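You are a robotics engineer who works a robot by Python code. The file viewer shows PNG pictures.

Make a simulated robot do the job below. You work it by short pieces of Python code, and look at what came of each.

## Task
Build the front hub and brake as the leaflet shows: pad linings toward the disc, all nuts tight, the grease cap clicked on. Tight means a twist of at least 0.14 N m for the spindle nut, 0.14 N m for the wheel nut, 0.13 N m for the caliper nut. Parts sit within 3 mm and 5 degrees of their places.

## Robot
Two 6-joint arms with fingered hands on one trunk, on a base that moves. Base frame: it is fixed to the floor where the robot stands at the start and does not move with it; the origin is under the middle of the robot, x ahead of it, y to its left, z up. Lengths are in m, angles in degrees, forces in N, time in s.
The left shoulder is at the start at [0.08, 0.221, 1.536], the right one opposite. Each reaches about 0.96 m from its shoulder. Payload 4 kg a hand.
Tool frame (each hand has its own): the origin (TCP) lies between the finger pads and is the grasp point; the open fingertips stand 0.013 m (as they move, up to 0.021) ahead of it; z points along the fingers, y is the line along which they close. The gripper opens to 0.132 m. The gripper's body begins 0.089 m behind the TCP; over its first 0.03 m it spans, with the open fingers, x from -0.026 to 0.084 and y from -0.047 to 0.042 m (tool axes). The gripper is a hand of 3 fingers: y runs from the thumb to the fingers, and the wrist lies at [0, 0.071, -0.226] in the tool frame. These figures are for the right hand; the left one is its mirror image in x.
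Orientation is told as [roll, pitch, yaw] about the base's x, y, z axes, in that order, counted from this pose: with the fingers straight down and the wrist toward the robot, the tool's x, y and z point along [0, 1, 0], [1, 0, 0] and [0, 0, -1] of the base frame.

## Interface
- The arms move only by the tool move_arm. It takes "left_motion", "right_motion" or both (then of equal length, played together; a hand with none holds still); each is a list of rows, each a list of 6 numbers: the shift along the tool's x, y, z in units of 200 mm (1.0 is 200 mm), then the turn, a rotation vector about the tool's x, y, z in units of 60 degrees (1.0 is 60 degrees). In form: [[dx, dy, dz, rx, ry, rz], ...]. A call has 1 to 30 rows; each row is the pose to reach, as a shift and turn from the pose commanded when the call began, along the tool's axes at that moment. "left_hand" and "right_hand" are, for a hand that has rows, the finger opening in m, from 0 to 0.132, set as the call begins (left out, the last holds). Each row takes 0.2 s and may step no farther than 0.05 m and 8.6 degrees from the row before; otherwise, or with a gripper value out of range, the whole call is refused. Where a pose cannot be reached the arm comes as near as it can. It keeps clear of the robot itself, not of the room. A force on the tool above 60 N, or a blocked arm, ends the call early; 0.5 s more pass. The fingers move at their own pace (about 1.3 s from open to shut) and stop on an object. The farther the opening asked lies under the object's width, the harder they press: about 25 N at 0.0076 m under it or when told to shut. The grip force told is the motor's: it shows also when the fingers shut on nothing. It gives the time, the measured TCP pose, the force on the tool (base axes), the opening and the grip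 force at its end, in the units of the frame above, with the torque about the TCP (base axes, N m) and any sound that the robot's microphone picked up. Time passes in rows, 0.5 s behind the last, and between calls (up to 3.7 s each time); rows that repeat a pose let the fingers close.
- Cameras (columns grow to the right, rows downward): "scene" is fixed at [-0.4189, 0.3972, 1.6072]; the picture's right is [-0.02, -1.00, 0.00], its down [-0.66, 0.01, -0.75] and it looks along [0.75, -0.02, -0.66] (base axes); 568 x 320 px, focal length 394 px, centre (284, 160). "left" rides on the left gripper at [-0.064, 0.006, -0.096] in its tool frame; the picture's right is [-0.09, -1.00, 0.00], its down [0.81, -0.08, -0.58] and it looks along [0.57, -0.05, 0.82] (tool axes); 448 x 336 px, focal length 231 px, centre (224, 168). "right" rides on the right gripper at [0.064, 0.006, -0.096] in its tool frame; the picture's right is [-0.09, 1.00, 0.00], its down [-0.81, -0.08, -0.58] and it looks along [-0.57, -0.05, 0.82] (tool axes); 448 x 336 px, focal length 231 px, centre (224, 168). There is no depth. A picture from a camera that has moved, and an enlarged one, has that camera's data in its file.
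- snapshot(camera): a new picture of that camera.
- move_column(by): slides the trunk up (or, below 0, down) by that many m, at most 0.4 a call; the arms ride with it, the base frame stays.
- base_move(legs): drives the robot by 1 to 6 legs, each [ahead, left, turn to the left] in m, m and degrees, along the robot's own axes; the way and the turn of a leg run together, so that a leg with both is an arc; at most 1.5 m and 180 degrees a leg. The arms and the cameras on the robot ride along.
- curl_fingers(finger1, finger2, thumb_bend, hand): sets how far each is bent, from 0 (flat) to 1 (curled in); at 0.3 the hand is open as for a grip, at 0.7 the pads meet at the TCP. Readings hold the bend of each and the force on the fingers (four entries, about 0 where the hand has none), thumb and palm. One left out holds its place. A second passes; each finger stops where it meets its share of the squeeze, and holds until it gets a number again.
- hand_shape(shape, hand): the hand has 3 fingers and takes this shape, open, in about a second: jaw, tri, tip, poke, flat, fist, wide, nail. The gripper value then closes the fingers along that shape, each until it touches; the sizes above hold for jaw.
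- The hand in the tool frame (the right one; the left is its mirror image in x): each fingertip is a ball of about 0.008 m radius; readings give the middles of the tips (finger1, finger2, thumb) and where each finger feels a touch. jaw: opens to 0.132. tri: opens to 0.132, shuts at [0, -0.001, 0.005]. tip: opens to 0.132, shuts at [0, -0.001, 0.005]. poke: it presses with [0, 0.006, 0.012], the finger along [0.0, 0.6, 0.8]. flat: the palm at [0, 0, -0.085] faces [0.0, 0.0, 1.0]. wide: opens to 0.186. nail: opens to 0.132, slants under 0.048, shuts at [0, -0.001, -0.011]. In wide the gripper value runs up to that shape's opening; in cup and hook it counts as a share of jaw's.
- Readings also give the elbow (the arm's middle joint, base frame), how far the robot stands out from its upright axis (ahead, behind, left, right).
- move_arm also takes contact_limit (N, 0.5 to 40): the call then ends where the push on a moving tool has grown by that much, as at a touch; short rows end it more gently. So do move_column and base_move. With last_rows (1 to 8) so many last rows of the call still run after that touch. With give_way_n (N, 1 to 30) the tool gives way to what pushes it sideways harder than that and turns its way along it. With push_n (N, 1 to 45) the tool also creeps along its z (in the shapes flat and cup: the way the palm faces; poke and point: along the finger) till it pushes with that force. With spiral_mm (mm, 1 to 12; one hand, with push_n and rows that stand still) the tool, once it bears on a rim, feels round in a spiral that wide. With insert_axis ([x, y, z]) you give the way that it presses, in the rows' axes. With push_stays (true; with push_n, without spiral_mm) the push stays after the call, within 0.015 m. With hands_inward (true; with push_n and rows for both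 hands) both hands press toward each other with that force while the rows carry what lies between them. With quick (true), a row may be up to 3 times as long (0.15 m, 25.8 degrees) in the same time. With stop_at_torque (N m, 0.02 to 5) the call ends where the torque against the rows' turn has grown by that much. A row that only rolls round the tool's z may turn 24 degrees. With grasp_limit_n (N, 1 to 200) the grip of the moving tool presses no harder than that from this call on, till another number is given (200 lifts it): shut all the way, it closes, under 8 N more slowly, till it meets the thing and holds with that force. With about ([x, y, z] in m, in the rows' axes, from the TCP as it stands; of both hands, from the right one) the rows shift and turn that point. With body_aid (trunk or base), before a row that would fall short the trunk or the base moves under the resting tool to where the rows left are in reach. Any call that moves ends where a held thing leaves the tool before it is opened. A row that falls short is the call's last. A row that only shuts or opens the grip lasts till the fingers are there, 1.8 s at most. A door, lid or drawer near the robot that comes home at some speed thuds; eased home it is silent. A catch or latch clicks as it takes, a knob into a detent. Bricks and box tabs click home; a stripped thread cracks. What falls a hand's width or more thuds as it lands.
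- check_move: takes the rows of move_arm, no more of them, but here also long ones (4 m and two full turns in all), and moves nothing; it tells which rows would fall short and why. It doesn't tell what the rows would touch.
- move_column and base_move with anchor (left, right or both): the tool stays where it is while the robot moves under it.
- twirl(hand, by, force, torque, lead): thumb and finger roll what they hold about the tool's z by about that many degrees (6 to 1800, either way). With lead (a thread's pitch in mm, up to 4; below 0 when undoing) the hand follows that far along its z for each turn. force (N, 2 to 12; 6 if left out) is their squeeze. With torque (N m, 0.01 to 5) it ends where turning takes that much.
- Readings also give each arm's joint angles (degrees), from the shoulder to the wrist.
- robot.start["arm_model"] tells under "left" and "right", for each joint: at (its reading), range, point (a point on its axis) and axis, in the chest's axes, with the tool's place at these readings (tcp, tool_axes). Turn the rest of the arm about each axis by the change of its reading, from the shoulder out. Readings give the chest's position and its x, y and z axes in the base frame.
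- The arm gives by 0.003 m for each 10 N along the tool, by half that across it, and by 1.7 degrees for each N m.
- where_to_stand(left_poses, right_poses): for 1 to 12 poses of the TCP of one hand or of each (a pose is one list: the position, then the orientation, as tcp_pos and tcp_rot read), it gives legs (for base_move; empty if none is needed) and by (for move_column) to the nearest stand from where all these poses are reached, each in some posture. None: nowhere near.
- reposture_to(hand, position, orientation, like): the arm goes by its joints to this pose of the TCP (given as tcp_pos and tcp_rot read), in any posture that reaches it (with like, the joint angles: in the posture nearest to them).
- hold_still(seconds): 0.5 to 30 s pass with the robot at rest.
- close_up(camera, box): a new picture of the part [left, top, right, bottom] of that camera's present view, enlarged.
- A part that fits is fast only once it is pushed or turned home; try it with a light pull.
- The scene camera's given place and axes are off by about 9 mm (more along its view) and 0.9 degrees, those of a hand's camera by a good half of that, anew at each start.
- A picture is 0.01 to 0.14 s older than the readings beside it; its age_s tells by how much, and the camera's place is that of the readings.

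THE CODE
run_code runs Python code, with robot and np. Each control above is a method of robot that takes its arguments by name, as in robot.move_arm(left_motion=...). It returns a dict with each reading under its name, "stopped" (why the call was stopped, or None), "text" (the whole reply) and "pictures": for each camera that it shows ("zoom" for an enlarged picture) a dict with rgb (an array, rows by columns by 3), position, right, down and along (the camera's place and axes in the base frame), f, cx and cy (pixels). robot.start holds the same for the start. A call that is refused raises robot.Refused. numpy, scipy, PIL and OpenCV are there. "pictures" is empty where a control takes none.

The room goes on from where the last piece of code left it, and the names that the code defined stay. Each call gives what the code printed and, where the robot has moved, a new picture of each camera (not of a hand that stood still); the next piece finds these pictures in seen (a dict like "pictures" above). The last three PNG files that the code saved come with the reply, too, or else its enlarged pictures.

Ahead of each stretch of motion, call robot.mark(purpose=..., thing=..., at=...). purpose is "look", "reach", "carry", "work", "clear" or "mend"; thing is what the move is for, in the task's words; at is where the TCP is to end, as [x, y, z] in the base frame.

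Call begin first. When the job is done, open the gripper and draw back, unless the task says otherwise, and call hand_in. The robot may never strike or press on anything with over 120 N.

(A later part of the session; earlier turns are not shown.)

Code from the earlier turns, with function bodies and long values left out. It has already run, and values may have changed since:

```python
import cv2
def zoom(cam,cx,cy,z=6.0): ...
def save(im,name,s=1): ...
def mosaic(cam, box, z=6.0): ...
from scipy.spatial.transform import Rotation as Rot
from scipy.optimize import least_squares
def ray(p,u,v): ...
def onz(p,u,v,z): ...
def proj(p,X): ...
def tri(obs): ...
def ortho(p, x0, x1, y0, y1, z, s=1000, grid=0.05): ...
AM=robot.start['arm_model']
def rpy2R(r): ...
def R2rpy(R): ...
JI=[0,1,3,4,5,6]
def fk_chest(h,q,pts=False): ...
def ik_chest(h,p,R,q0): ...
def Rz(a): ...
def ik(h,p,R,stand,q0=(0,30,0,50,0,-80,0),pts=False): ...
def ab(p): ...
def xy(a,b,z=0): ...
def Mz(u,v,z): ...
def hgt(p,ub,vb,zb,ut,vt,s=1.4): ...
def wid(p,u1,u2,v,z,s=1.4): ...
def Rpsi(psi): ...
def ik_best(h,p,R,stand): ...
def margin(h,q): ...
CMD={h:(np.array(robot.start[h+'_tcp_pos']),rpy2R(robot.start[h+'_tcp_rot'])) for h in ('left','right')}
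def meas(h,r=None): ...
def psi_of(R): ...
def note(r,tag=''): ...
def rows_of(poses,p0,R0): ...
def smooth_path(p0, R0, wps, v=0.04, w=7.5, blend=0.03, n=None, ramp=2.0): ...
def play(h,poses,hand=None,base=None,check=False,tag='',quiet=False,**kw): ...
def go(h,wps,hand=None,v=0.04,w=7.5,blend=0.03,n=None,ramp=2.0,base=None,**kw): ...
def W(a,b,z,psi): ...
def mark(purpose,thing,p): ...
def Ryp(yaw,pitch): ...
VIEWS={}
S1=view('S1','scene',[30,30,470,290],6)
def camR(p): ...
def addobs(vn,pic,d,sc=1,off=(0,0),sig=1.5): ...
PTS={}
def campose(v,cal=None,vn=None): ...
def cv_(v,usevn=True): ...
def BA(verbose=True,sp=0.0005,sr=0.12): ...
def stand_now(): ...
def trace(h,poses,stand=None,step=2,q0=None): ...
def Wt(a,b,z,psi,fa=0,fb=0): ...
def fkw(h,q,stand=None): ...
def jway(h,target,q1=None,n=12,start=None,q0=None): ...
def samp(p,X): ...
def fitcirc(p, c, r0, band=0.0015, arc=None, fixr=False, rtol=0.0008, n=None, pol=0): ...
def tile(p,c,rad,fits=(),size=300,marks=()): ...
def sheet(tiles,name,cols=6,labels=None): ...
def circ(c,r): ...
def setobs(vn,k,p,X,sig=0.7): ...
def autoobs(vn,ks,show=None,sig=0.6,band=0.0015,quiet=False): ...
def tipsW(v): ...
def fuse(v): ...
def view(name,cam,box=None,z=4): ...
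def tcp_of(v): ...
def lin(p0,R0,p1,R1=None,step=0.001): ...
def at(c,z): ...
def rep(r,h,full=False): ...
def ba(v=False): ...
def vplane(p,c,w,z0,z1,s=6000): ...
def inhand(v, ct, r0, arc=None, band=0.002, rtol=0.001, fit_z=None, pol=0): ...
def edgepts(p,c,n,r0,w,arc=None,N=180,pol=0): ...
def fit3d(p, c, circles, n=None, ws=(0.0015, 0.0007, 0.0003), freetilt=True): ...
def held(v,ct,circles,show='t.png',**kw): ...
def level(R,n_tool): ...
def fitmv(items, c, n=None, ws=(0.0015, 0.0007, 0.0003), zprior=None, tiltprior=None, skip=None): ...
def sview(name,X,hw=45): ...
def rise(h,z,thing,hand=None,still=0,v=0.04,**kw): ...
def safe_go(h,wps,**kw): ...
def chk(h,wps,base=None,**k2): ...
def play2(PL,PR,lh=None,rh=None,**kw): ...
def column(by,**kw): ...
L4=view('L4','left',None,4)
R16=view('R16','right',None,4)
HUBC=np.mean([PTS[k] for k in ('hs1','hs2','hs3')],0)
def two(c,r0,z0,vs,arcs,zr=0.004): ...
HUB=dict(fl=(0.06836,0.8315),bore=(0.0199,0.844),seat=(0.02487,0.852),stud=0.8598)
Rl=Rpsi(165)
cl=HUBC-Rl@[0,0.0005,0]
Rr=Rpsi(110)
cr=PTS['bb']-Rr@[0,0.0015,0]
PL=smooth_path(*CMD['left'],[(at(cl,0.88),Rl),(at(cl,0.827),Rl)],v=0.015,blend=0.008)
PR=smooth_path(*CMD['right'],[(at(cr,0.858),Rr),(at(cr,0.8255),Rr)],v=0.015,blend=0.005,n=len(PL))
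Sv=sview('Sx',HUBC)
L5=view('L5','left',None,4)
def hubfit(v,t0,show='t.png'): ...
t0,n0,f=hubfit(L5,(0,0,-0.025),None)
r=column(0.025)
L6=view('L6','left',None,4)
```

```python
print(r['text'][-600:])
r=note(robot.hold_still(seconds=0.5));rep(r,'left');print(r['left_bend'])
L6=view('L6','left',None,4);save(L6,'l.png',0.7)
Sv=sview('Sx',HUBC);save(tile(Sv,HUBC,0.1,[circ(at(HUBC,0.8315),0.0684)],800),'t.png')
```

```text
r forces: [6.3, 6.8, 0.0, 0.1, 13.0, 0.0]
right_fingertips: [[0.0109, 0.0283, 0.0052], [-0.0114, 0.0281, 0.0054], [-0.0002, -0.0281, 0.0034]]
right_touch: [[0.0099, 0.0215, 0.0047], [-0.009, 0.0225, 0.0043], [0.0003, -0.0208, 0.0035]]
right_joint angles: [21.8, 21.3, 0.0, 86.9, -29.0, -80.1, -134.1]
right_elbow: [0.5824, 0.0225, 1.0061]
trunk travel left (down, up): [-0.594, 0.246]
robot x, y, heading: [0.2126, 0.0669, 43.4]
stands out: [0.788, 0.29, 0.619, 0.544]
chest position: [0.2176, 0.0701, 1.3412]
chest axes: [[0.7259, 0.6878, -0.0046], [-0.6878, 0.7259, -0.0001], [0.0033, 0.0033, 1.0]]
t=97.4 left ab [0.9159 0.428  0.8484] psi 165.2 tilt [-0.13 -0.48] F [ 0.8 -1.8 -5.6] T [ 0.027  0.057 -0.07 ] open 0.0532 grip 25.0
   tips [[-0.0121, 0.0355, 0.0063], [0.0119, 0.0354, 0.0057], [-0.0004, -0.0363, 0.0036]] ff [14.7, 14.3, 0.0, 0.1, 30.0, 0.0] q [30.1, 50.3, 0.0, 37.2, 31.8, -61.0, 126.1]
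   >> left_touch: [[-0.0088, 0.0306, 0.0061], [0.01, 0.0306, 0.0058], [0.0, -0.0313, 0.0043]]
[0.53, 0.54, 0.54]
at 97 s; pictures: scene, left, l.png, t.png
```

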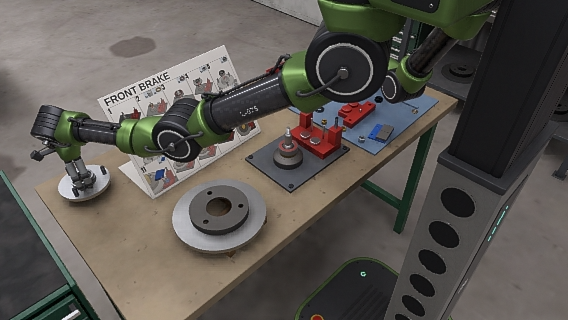

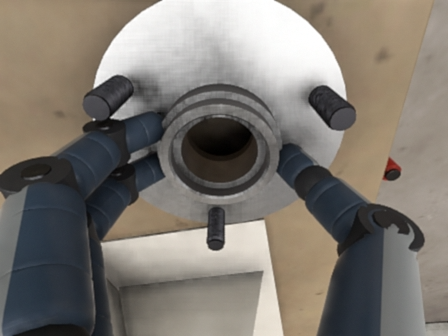

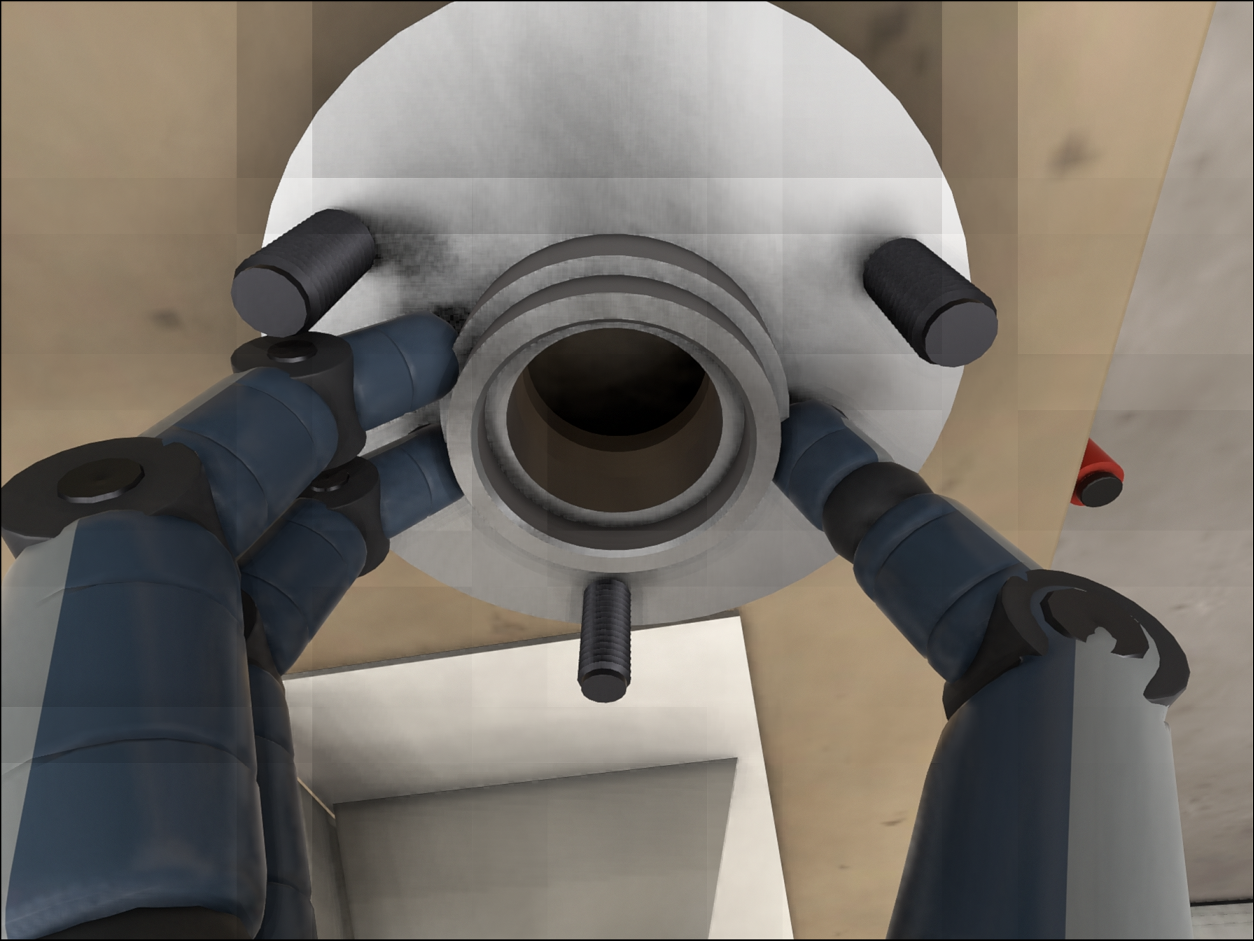

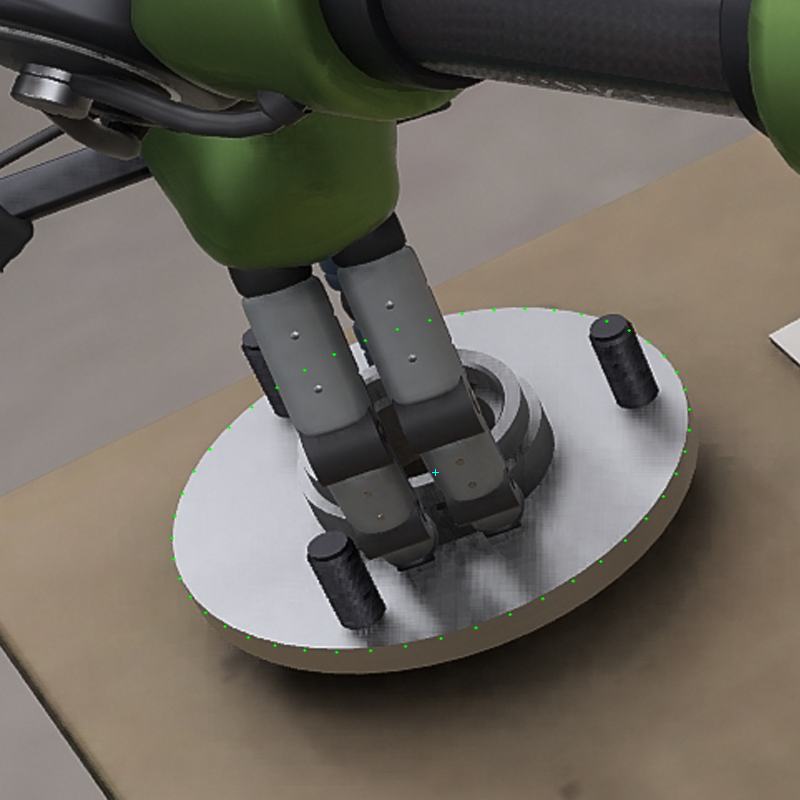

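```python
p0,R0_=CMD['left']=meas('left')
mark('mend','hub (lift by its boss)',p0+[0,0,0.014])
r=play('left',lin(p0,R0_,p0+[0,0,0.014],step=0.002)+[(p0+[0,0,0.014],R0_)]*3)
L7=view('L7','left',None,4)
t_,n_,f=hubfit(L7,(0,0.001,-0.003))
```

```text
t=100.4 left ab [0.9169 0.4296 0.8665] psi 165.2 tilt [-0.03 -0.51] F [ -0.4  -0.7 -12.6] T [ 0.    -0.014  0.02 ] open 0.0533 grip 24.5
   tips [[-0.0121, 0.0355, 0.0063], [0.0119, 0.0354, 0.0057], [-0.0004, -0.0363, 0.0036]] ff [15.3, 13.4, 0.0, 0.0, 27.8, 0.0] q [30.2, 49.2, 0.0, 42.2, 30.9, -64.2, 128.3]
   >> left_touch: [[-0.0093, 0.0317, 0.0065], [0.0103, 0.0296, 0.006], [0.0002, -0.0312, 0.0041]]
in hand mm [-1.6   0.57 -3.06] tilt deg [-0.37  0.29] inliers 0.9
at 100 s; pictures: scene, left, t.png
```

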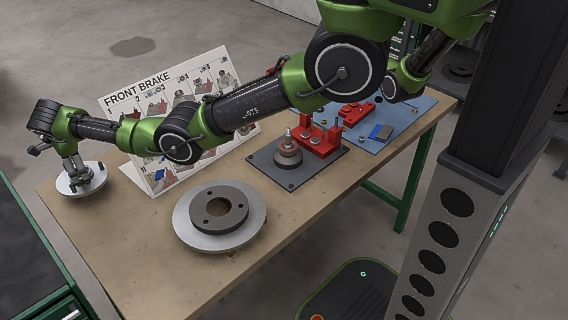

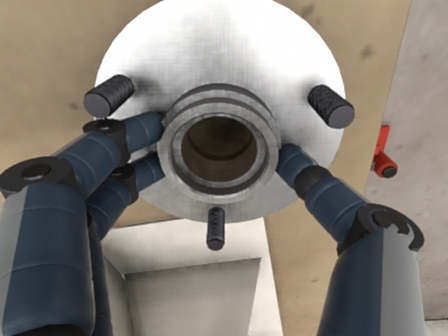

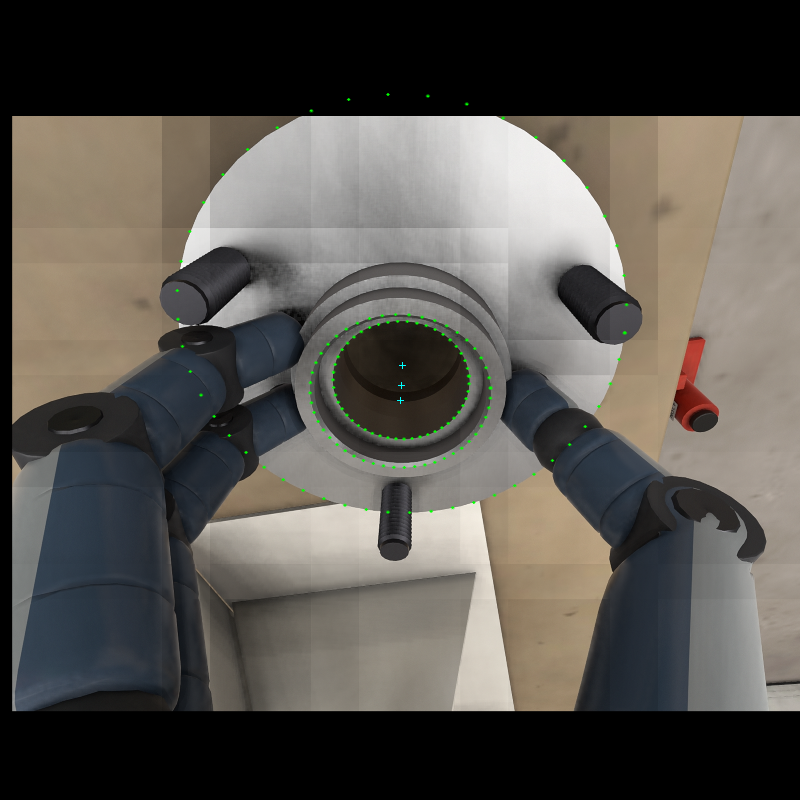

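```python
hub_t=t_.copy()
mark('carry','hub',at(PTS['sp'],0.90))
r=column(0.195,contact_limit=35);print(r['stopped'])
L8=view('L8','left',None,4)
t_,n_,f=hubfit(L8,hub_t)
```

```text
t=113.3 left ab [0.9168 0.4293 1.0599] psi 165.2 tilt [-0.03 -0.51] F [ -0.1   0.1 -14. ] T [-0.042 -0.015 -0.01 ] open 0.0533 grip 25.5
   tips [[-0.0121, 0.0355, 0.0063], [0.0119, 0.0354, 0.0057], [-0.0004, -0.0363, 0.0036]] ff [14.8, 13.8, 0.1, 0.1, 27.6, 0.0] q [30.2, 49.0, 0.0, 42.7, 30.9, -64.5, 128.4]
   >> left_touch: [[-0.0101, 0.0309, 0.0053], [0.0101, 0.0294, 0.006], [-0.0007, -0.0307, 0.0043]]
t=113.3 right ab [ 0.7818 -0.5744  1.0434] psi 110.0 tilt [ 0.03 -0.09] F [ 0.8  0.9 -1.4] T [-0.05   0.006 -0.02 ] open 0.0394 grip 14.0
   tips [[0.0118, 0.0273, 0.0044], [-0.0114, 0.0281, 0.0054], [-0.0002, -0.0278, 0.0042]] ff [6.8, 6.0, 0.0, 0.0, 12.6, 0.0] q [21.8, 21.2, 0.0, 87.3, -29.0, -80.3, -134.2]
   >> right_touch: [[0.0097, 0.0219, 0.0048], [-0.0089, 0.0224, 0.0044], [0.0005, -0.0216, 0.0039]]
[0.217, 0.0728, 1.5353]
None
in hand mm [-1.66  0.46 -2.87] tilt deg [-0.42  0.2 ] inliers 0.88
at 113 s; pictures: scene, right, left, t.png
```

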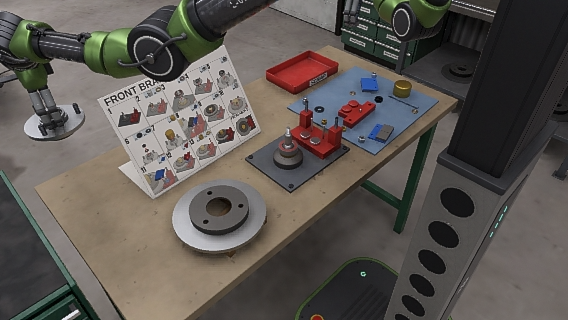

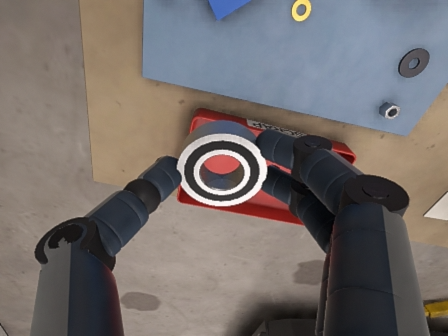

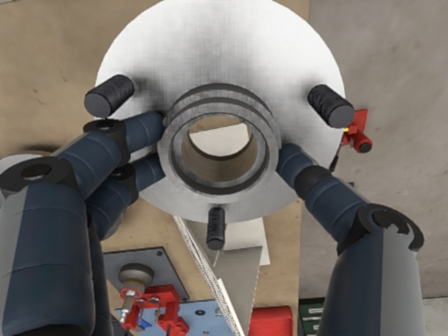

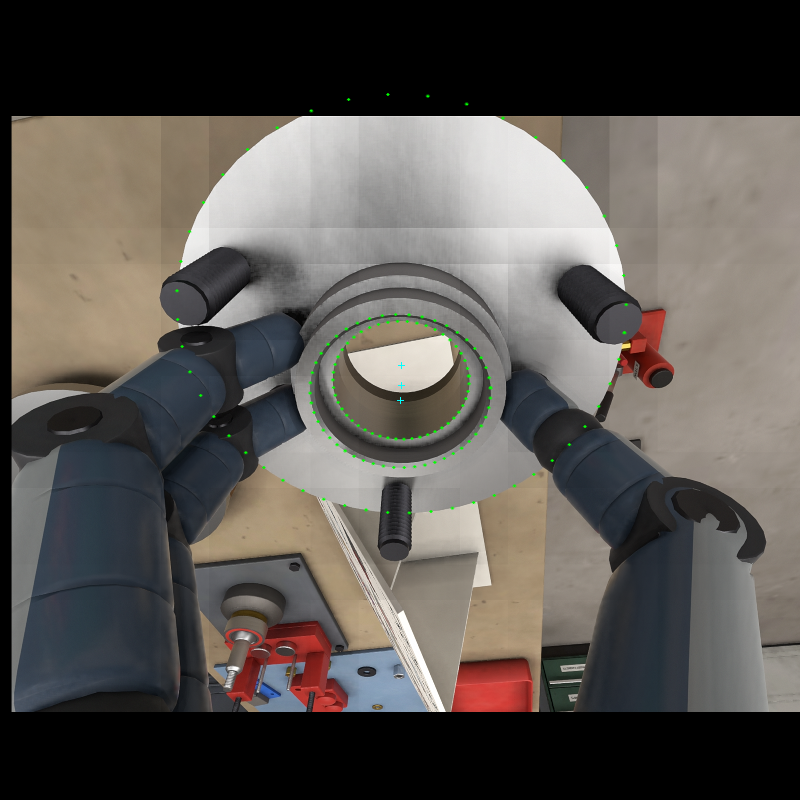

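```python
def studang(v,t,n,dz=0.0078,guess=None):
    # stud angles in the tool frame (about tool -z), from their top faces
    p,R=tcp_of(v);c=cv_(v);C=p+R@t+R@n*dz;out=[]
    for a in guess:
        X=C+0.056*(R@[np.cos(np.radians(a)),np.sin(np.radians(a)),0])
        f=fitcirc(c,X,0.005,0.002,rtol=0.0003);d=R.T@(f['c']-C);out.append((np.degrees(np.arctan2(d[1],d[0])),np.linalg.norm(d[:2]),f['frac'],f['rms']))
    return np.array(out)
pp,R=tcp_of(L8)
g=[np.degrees(np.arctan2(*(R.T@xy(np.cos(np.radians(a)),np.sin(np.radians(a))))[[1,0]])) for a in (19.7,139.7,-100.3)]
sa=studang(L8,t_,n_,guess=g);print(g,sa)
dang=np.mean(sa[:,0]-g);print(dang)
# world stud angle = tool-x direction - tool angle
cur=[(psi_of(R)+90-a+180)%360-180 for a in sa[:,0]];print('studs now',cur)
turn=np.mean(np.array([-29.86,90.14,-149.86])-cur);ps=psi_of(R)+turn;print(turn,ps)
hub_t,hub_n=t_,n_
CMD['left']=(pp,R);Rg=level(Rpsi(ps),hub_n);c=PTS['sp']-Rg@hub_t
r=safe_go('left',[W(0.72,0.41,1.0,160),W(0.63,0.18,0.995,138),(at(c,0.995),Rg),(at(c,0.94),Rg)],v=0.03,w=5,blend=0.015,ramp=3)
L9=view('L9','left',None,5);save(L9,'l.png',0.6)
Sv=sview('Sx',at(PTS['sp'],0.92));save(tile(Sv,at(PTS['sp'],0.91),0.1,[],800),'t.png')
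```

```text
[np.float64(-124.51606439854365), np.float64(115.48162688535032), np.float64(-4.516652185560385)] [[-122.4445    0.0561    0.9889    0.4825]
 [ 117.3771    0.056     0.9056    0.3382]
 [  -2.6372    0.0567    0.9278    0.4977]]
1.9488357376550187
studs now [np.float64(17.62807087609076), np.float64(137.80641861871806), np.float64(-102.17924977977327)]
-47.611746571678516 117.57180583807047
t=114.8 left ab [0.8673 0.4248 1.0523] psi 164.0 tilt [ 0.19 -0.06] F [1.6 0.  0.3] T [ 0.    0.   -0.01] open 0.0116 grip 0.1
   tips [[-0.0121, 0.0139, 0.0049], [0.0122, 0.0155, 0.0049], [0.0003, -0.0144, 0.0034]] ff [0.0, 0.0, 0.0, 0.0, 0.0, 0.0] q [32.2, 38.2, 0.0, 60.7, 30.5, -71.9, 129.2]
   >> heard: thud
   >> stopped in row 6 (left hand): the held thing left the tool; the commanded pose is now the measured one
at 115 s; pictures: scene, left, l.png, t.png
```

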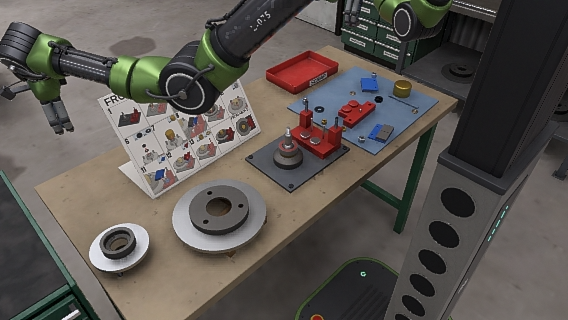

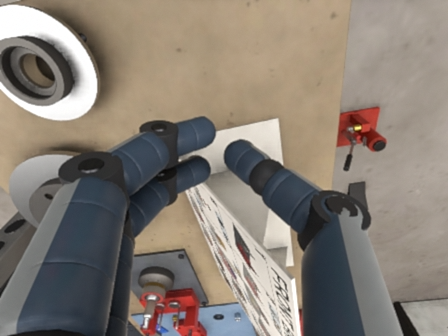

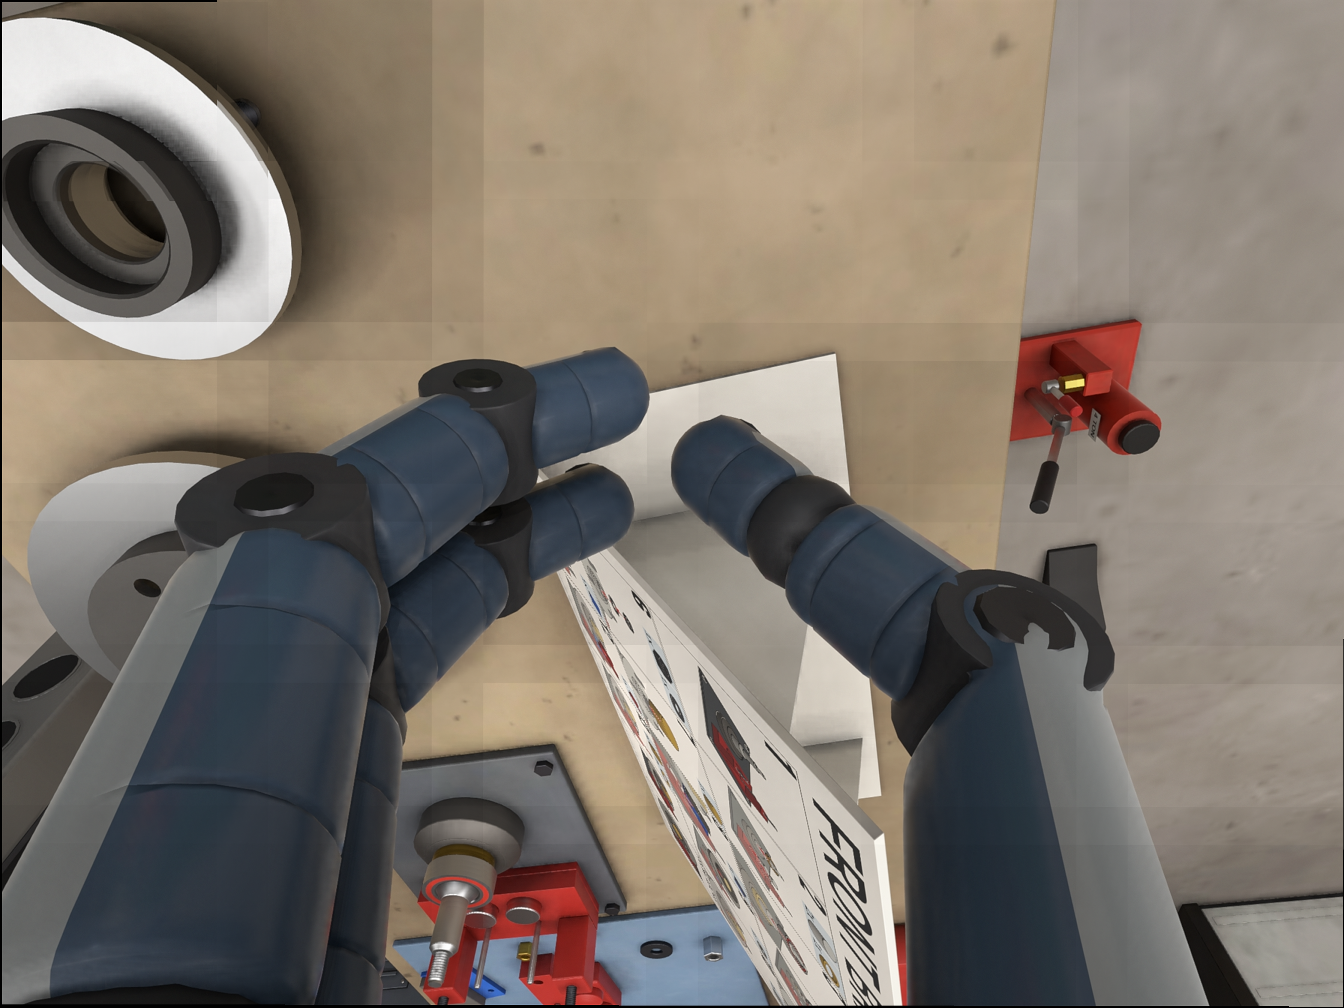

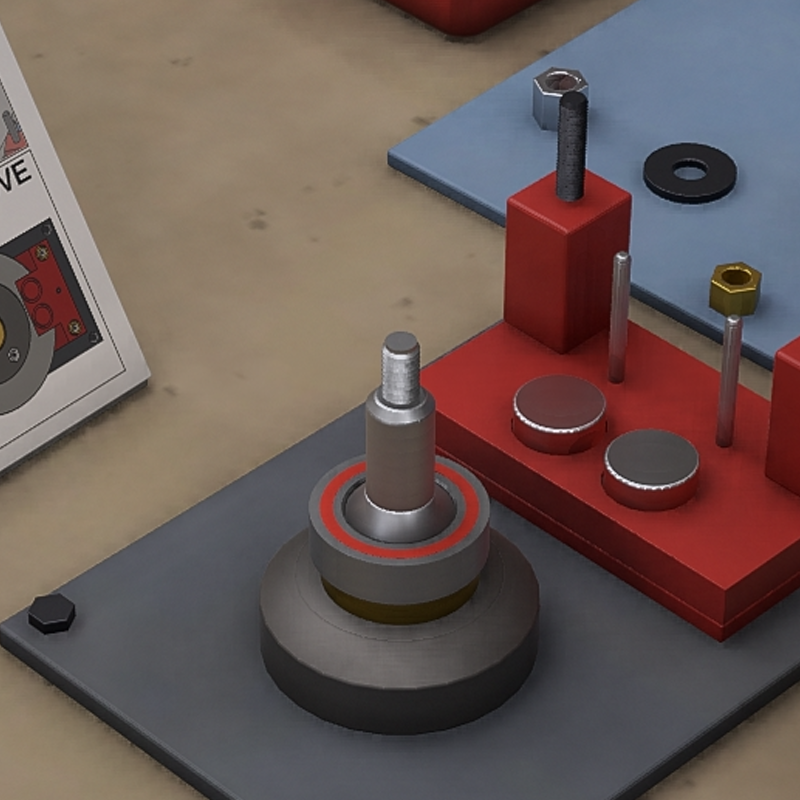

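```python
S4=view('S4','scene',[30,30,470,290],6)
p=cv_(S4);im=S4['rgb'].copy()
for k,X in PTS.items(): cv2.drawMarker(im,tuple(np.round(proj(p,X)).astype(int)),(255,0,255),0,13,1)
save(im,'s.png',0.7)
Sh2=cv_(view('Sh2','scene',[78,210,160,285],6));save(Sh2,'sh.png',2)
Lh2=cv_(view('Lh2','left',[0,0,112,130],6));save(Lh2,'lh.png',1.2)
d=np.abs(cv2.GaussianBlur(S4['rgb'],(0,0),2).astype(float)-cv2.GaussianBlur(S1['rgb'],(0,0),2)).sum(2)
for k in ('dh1','dh2','dh3'):
    f=fitcirc(p,PTS[k],0.0068,0.002);print(k,ab(f['c']-PTS[k])*1000)
print(ab(onz(p,(783/3-30)*6,(396/3-30)*6,0.805)))
```

```text
dh1 [-0.1227  0.1606  0.    ]
dh2 [-0.1216  0.1657  0.    ]
dh3 [-0.0646  0.1176  0.    ]
[ 0.7621 -0.0972  0.805 ]
at 115 s; pictures: s.png, sh.png, lh.png
```

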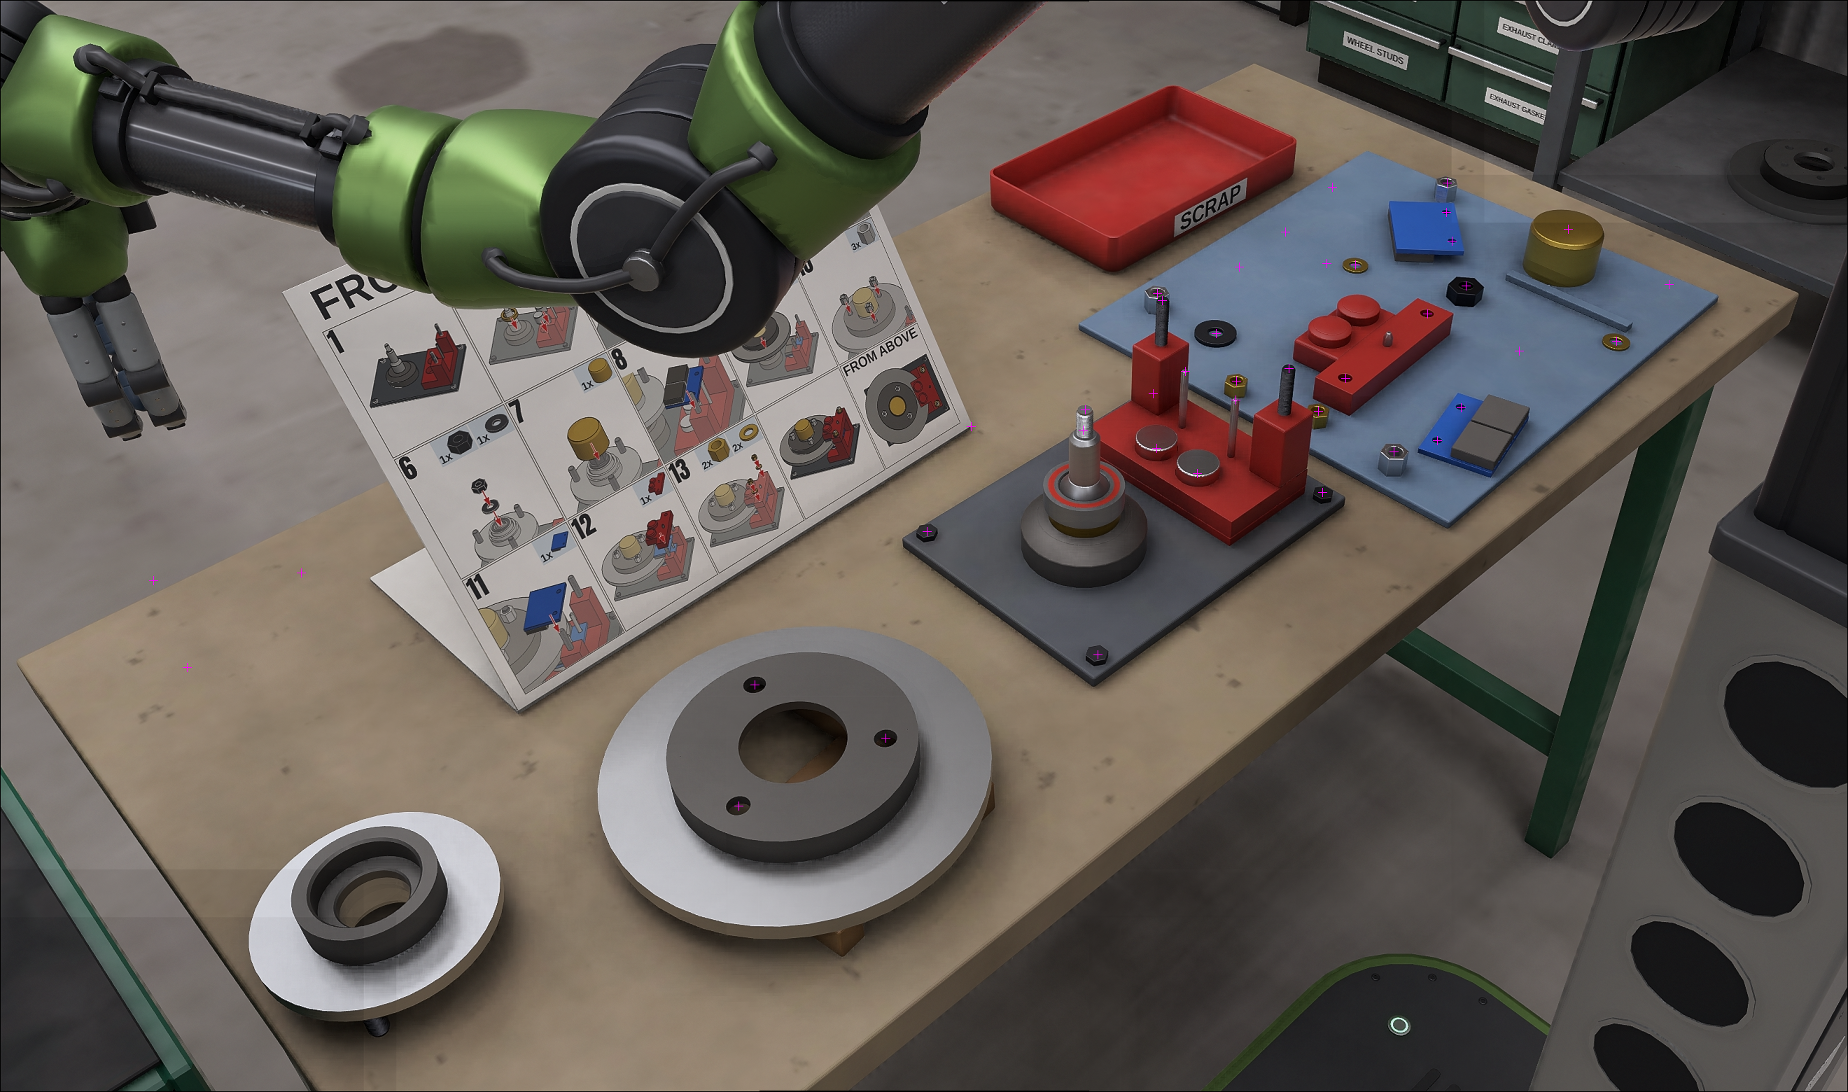

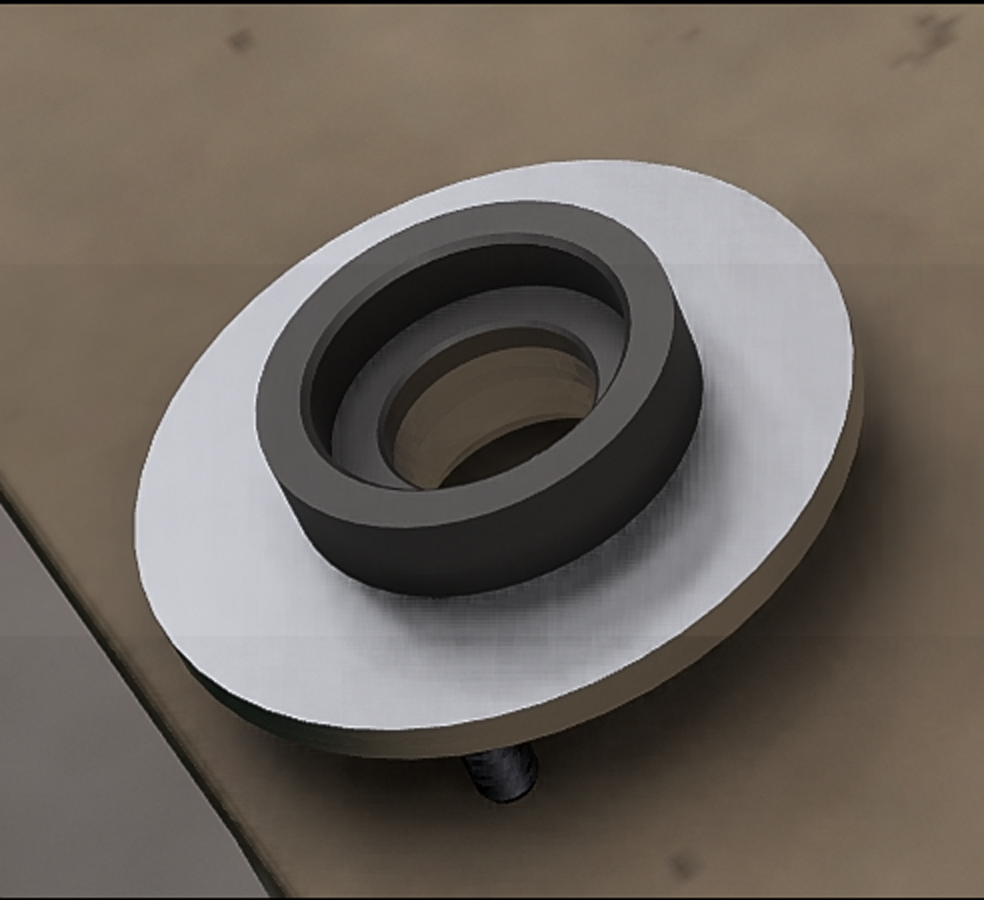

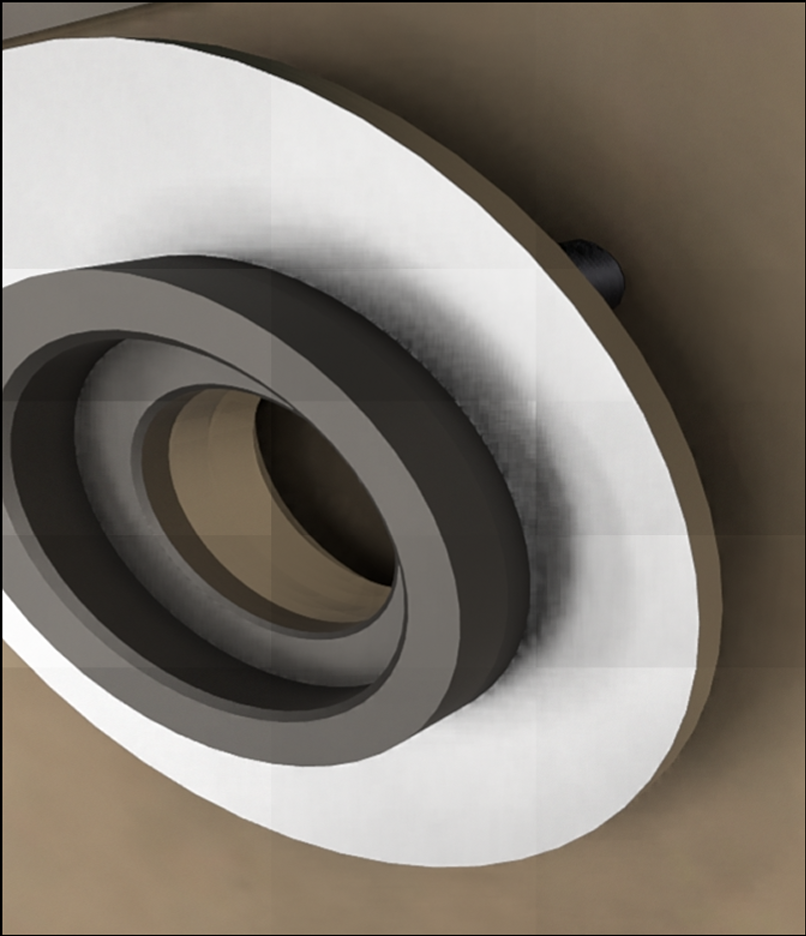

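```python
print(ab(PTS['sp']))
def circ2(obs,z0,zr=0.006):
    best=None
    for z in np.arange(z0-zr,z0+zr,0.00025):
        Q=np.concatenate([[onz(P_,u/s,v/s,z) for u,v in uv] for P_,uv,s in obs]);m=Q.mean(0)
        s_=least_squares(lambda y:np.linalg.norm(Q[:,:2]-y[:2],axis=1)-y[2],[m[0],m[1],0.04])
        if best is None or s_.cost<best[0]: best=(s_.cost,np.r_[s_.x[:2],z],s_.x[2],np.abs(s_.fun).max())
    return best[1:]
cb,rb_,e=circ2([(Sh2,[(256,410),(385,527),(672,290),(520,200),(330,283),(600,440)],2),(Lh2,[(460,620),(310,766),(100,268),(350,400),(100,690)],1.2)],0.86);print('barrel',ab(cb),rb_,e)
cf,rf,e=circ2([(Sh2,[(134,520),(380,729),(853,345),(600,159),(300,263),(700,605)],2),(Lh2,[(699,620),(450,867),(100,37),(500,218),(150,752)],1.2)],0.84);print('flange',ab(cf),rf,e)
for nm,r0,z0,arc in (('barrel',rb_,cb[2],None),('mouth',0.0305,cb[2],None),('floor',0.029,cb[2]-0.013,'far'),('hole',0.0212,cb[2]-0.013,'far')):
    best=None
    for z in np.arange(z0-0.004,z0+0.004,0.0005):
        fs=[fitcirc(P_,at(cf,z),r0,0.0004,arc,rtol=0.001) for P_ in (Sh2,Lh2)]
        if None in fs: continue
        s=sum(f['frac']/(0.3+f['rms'])-np.linalg.norm(f['c']-at(cf,z))*2000 for f in fs)
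        if best is None or s>best[0]: best=(s,z,[round(f['r'],5) for f in fs])
    print(nm,best)
s1=onz(Sh2,506/2,778/2,0.805);s2=onz(Lh2,597/1.2,272/1.2,0.805)
for s in (s1,s2): d=ab(s-cf);print(np.hypot(d[0],d[1]),np.degrees(np.arctan2(d[1],d[0])))
print('table left edge',ab(onz(Sh2,0,472/2,0.804)),ab(onz(Sh2,296/2,897/2,0.804)))
```

```text
[ 0.596  -0.0597  0.9331]
barrel [0.6385 0.4647 0.86  ] 0.03885088706856495 0.0015250087311921498
flange [0.6397 0.4647 0.8362] 0.06772200280926613 0.0014043293001623491
barrel (np.float64(-0.6244686981700758), np.float64(0.8574999999999992), [np.float64(0.03911), np.float64(0.03925)])
mouth (np.float64(1.1673118654768024), np.float64(0.858999999999999), [np.float64(0.03089), np.float64(0.02948)])
floor (np.float64(0.2916819288849143), np.float64(0.8429999999999993), [np.float64(0.02938), np.float64(0.03032)])
hole (np.float64(1.70759619532995), np.float64(0.8434999999999993), [np.float64(0.02098), np.float64(0.02076)])
0.06059572321848164 146.34829913238835
0.05860675471674334 23.602647190330416
table left edge [0.7292 0.5383 0.804 ] [0.5942 0.5389 0.804 ]
at 115 s; pictures: none, as the robot has not moved
```

```python
print(VIEWS['Lh2']['raw'][0],VIEWS['Lh2']['position'],L9['raw'][0])
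for P_ in (Sh2,Lh2):
    f=fit3d(P_,at(cf,0.838),[(0.06836,0,None)],ws=(0.003,0.0015,0.0006));print(ab(f['c']),ab(f['n'])*57.3,f['inl'])
    g=fit3d(P_,f['c']+f['n']*0.021,[(0.039,0,None)],n=f['n'],ws=(0.003,0.0015,0.0006),freetilt=False);print('  barrel',ab(g['c']),g['inl'])
    if P_ is Sh2: T1=tile(P_,f['c'],0.075,f['fits']+g['fits'],800)
    else: T2=tile(P_,f['c'],0.12,f['fits']+g['fits'],800)
sheet([T1,T2],'t.png')
```

```text
[0.2993 0.9572 1.1503] [0.3004 0.9581 1.1493] [0.3018 0.9592 1.1484]
[0.6414 0.4643 0.8333] [-0.0322  0.0106 57.3   ] 1.0
  barrel [0.6387 0.4647 0.8593] 0.9887640449438202
[0.6381 0.4645 0.8361] [ 0.1065  0.138  57.2997] 1.0
  barrel [0.639  0.4646 0.8602] 0.9782608695652174
at 115 s; pictures: t.png
```

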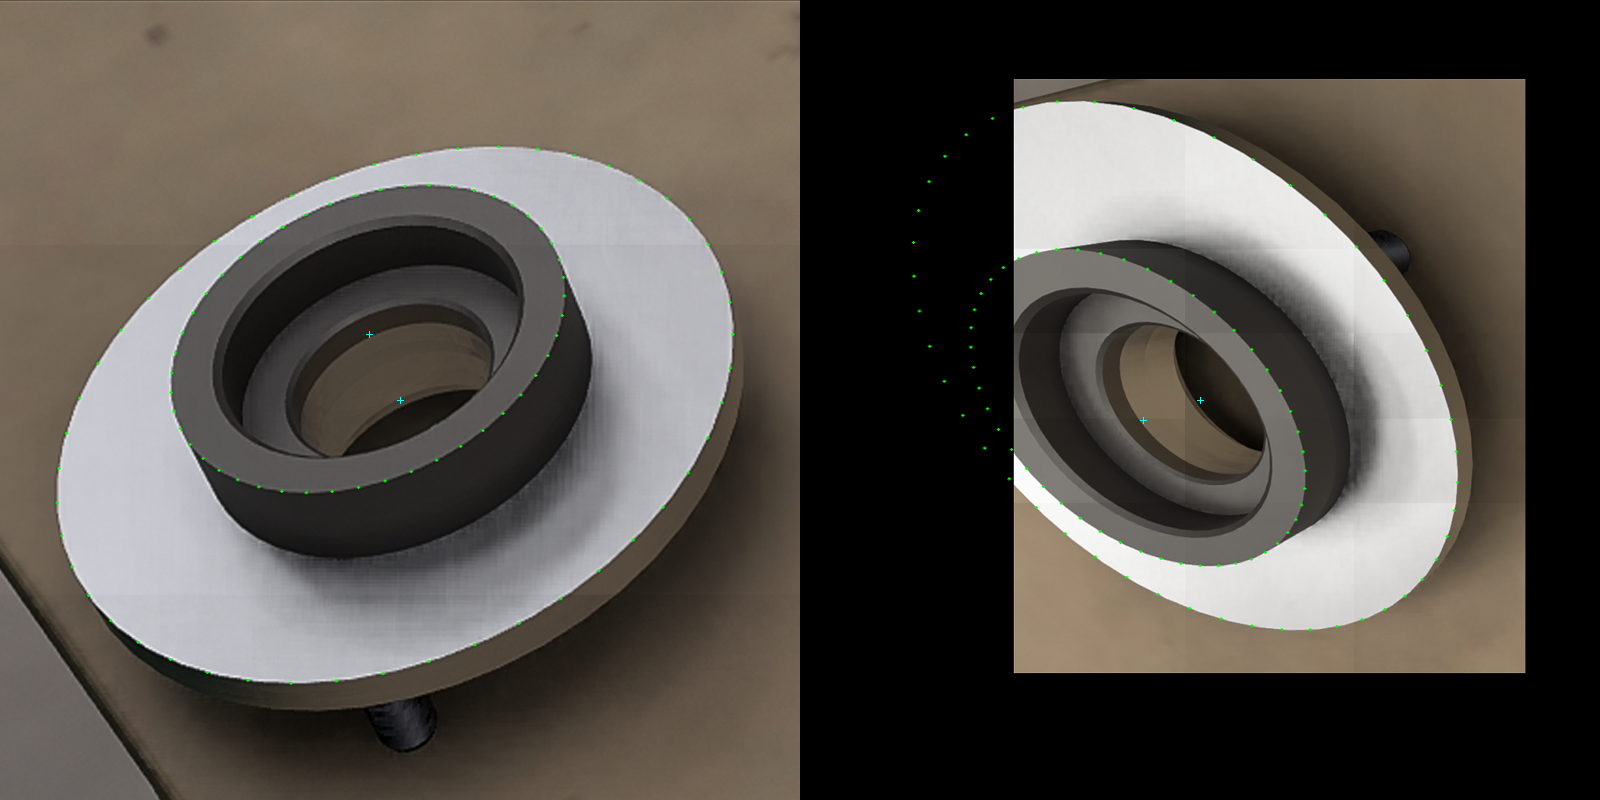

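```python
# fast analytic-free IK: damped Newton with numeric FK written in plain numpy
def _rot(ax,a):
    c,s=np.cos(a),np.sin(a);x,y,z=ax;K=np.array([[0,-z,y],[z,0,-x],[-y,x,0]]);return np.eye(3)+s*K+(1-c)*K@K
_M={}
for h in AM:
    m=AM[h];T=np.array(m['tool_axes']).T;U,_,V=np.linalg.svd(T)
    _M[h]=([np.array(m['axis'][i])/np.linalg.norm(m['axis'][i]) for i in JI],[np.array(m['point'][i]) for i in JI],np.array(m['at'])[JI],np.array(m['tcp']),U@V,np.array(m['range'])[JI])
def fkj(h,x):
    ax,pt,at0,tcp,T,_=_M[h];R=np.eye(3);t=np.zeros(3);As=[];Ps=[]
    for i in range(6):
        As.append(R@ax[i]);Ps.append(R@pt[i]+t);Ri=_rot(ax[i],np.radians(x[i]-at0[i]));t=t+R@(pt[i]-Ri@pt[i]);R=R@Ri
    p=R@tcp+t;As=np.array(As);Ps=np.array(Ps)
    return p,R@T,np.vstack([np.cross(As,p-Ps).T,As.T*0.25]),Ps
def ikf(h,p,R,stand,x0,it=40):
    xx,yy,hd,z=stand;Rc=Rz(hd);c=np.array([xx,yy,z])+Rc@[0.0062,0,0];p=Rc.T@(p-c);R=Rc.T@R;x=np.array(x0,float)
    for _ in range(it):
        pp,RR,J,Ps=fkj(h,x);e=np.r_[p-pp,0.25*Rot.from_matrix(R@RR.T).as_rotvec()]
        if np.linalg.norm(e)<2e-4:
            rg=_M[h][5];return x,np.minimum(x-rg[:,0],rg[:,1]-x).min(),Ps@Rc.T+c
        dx=np.degrees(J.T@np.linalg.solve(J@J.T+1e-4*np.eye(6),e));x=x+dx*min(1,25/np.abs(dx).max());x[2]=max(x[2],0)
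    return x,-999,None
def Rdir(az,el,roll):
    # tool z along (az,el) in table axes; roll 0: fingers below and thumb on top
    z=xy(np.cos(np.radians(az))*np.cos(np.radians(el)),np.sin(np.radians(az))*np.cos(np.radians(el)),np.sin(np.radians(el)))
    y=np.array([0,0,-1.])+z*z[2];y/=np.linalg.norm(y);R=np.stack([np.cross(y,z),y,z],1)
    return R@Rot.from_euler('z',roll,degrees=True).as_matrix()
import itertools,time
t0_=time.time();res=[];s0=stand_now()
for zt_,a,b,z,az,el in itertools.product((1.536,1.40),(0.52,0.62),(0.0,0.12),(1.0,1.08,1.16),(-60,-75,-90),(-20,0,20)):
    st=(s0[0],s0[1],s0[2],zt_);P=xy(a,b,z);row=[]
    for h,A,E,seeds in (('left',az,el,[(20,0,90,80,-80,40),(20,0,90,80,-80,-120),(20,0,90,-80,80,-120),(20,0,90,-80,80,40)]),('right',az+180,-el,[(0,0,90,-80,-80,-100),(0,0,90,-80,-80,60),(0,0,90,80,80,-100),(0,0,90,80,80,60)])):
        for roll in (0,180):
            best=max((ikf(h,P,Rdir(A,E,roll),st,s,25) for s in seeds),key=lambda t:t[1]);row.append(best)
    res.append(((zt_,a,b,z,az,el),row))
print(time.time()-t0_)
for li,ri in ((0,2),(0,3),(1,2),(1,3)):
    print('left roll',li*180,'right roll',(ri-2)*180)
    for k,row in sorted(res,key=lambda t:-min(t[1][li][1],t[1][ri][1]))[:6]: print('  ',k,round(row[li][1]),row[li][0].round(0),round(row[ri][1]),row[ri][0].round(0))
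```

```text
38.01960062980652
left roll 0 right roll 0
   (1.4, 0.62, 0.0, 1.16, -75, 20) 31 [ 11. -13. 108. -30.  84. -91.] 33 [-13.   8. 111. -71.  82. -61.]
   (1.4, 0.62, 0.12, 1.16, -60, 0) 28 [ 41. -12. 119. -49.  87. -70.] 31 [-28.  21.  79. -50.  84. -81.]
   (1.4, 0.62, 0.0, 1.16, -75, 0) 28 [ 19. -12. 119. -51.  82. -75.] 35 [-14.   5. 101. -51.  80. -77.]
   (1.4, 0.62, 0.12, 1.16, -60, 20) 27 [ 33. -14. 108. -30.  88. -85.] 30 [-27.  23.  90. -70.  85. -67.]
   (1.4, 0.52, 0.0, 1.16, -60, 20) 25 [  16.  -36.  122.  -29.   86. -104.] 25 [-18.   3. 117. -67.  90. -57.]
   (1.4, 0.62, 0.0, 1.08, -75, 0) 24 [ 19. -13. 106. 130. -91.  95.] 26 [-14.   4.  89. -50.  89. -87.]
left roll 0 right roll 180
   (1.536, 0.62, 0.0, 1.16, -75, -20) 22 [ 21. -13. 111. 111. -93.  99.] 22 [-13.   4.  89.  70. -93. -87.]
   (1.4, 0.62, 0.0, 1.0, -75, -20) 21 [ 21. -13. 107. 110. -94.  96.] 23 [-13.   4.  85.  70. -92. -91.]
   (1.4, 0.62, 0.0, 1.16, -90, -20) 20 [ 19.   1. 120. 117. -95. 126.] 27 [-14.  -2. 119.  66. -88. -60.]
   (1.4, 0.62, 0.12, 1.08, -60, -20) 20 [ 43. -12. 119. 113. -95. 111.] 20 [-27.  21.  76.  71. -95. -84.]
   (1.4, 0.62, 0.0, 1.08, -75, -20) 26 [ 21. -12. 119. 111. -89. 108.] 19 [-13.   4.  98.  71. -96. -79.]
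   (1.536, 0.62, 0.0, 1.08, -75, -20) 18 [ 21. -12.  96. 109. -97.  87.] 27 [ -13.    6.   73.   70.  -88. -101.]
left roll 180 right roll 0
   (1.4, 0.62, 0.0, 1.0, -75, 20) 19 [ 21. -13. 103.  70. -96. -92.] 24 [-13.   4.  89. -70.  91. -86.]
   (1.536, 0.62, 0.0, 1.16, -75, 20) 18 [ 21. -13. 107.  70. -97. -88.] 25 [-13.   4.  93. -70.  90. -82.]
   (1.536, 0.62, 0.0, 1.0, -90, 20) 17 [  19.    3.   62.   64.  -98. -119.] 30 [-14.   0.  70. 114. -85.  67.]
   (1.536, 0.62, 0.12, 1.08, -60, 20) 16 [  43.  -11.   92.   68.  -99. -103.] 18 [ -27.   25.   51.  -71.   97. -103.]
   (1.536, 0.52, 0.0, 1.16, -60, 20) 22 [ 34. -37. 122.  70. -93. -95.] 16 [-18.  -1.  99. -68.  99. -78.]
   (1.536, 0.62, 0.0, 1.0, -75, 20) 28 [  21.   -6.   73.   69.  -87. -114.] 16 [ -13.   11.   57.  -72.   99. -110.]
left roll 180 right roll 180
   (1.536, 0.62, 0.0, 1.0, -75, 0) 28 [ 19. -11.  92.  50. -87. -99.] 31 [-14.   6.  73.  50. -84. -98.]
   (1.536, 0.62, 0.0, 1.0, -75, 20) 28 [  21.   -6.   73.   69.  -87. -114.] 25 [-20.   4.  88.  30. -90. -85.]
   (1.536, 0.52, 0.0, 1.0, -75, -20) 25 [ 17. -28. 117.  30. -90. -92.] 34 [ -17.   -4.   70.   72.  -81. -112.]
   (1.536, 0.62, 0.0, 1.0, -75, -20) 24 [ 11. -13. 106.  30. -91. -85.] 32 [ -13.   13.   49.   71.  -83. -117.]
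   (1.536, 0.52, 0.0, 1.0, -75, 0) 23 [  28.  -25.  103.   48.  -92. -108.] 33 [-19.  -9.  90.  51. -82. -94.]
   (1.536, 0.52, 0.0, 1.0, -60, -20) 26 [ 15. -36. 121.  30. -79. -80.] 23 [ -18.    6.   58.   67.  -92. -118.]
at 115 s; pictures: none, as the robot has not moved
```

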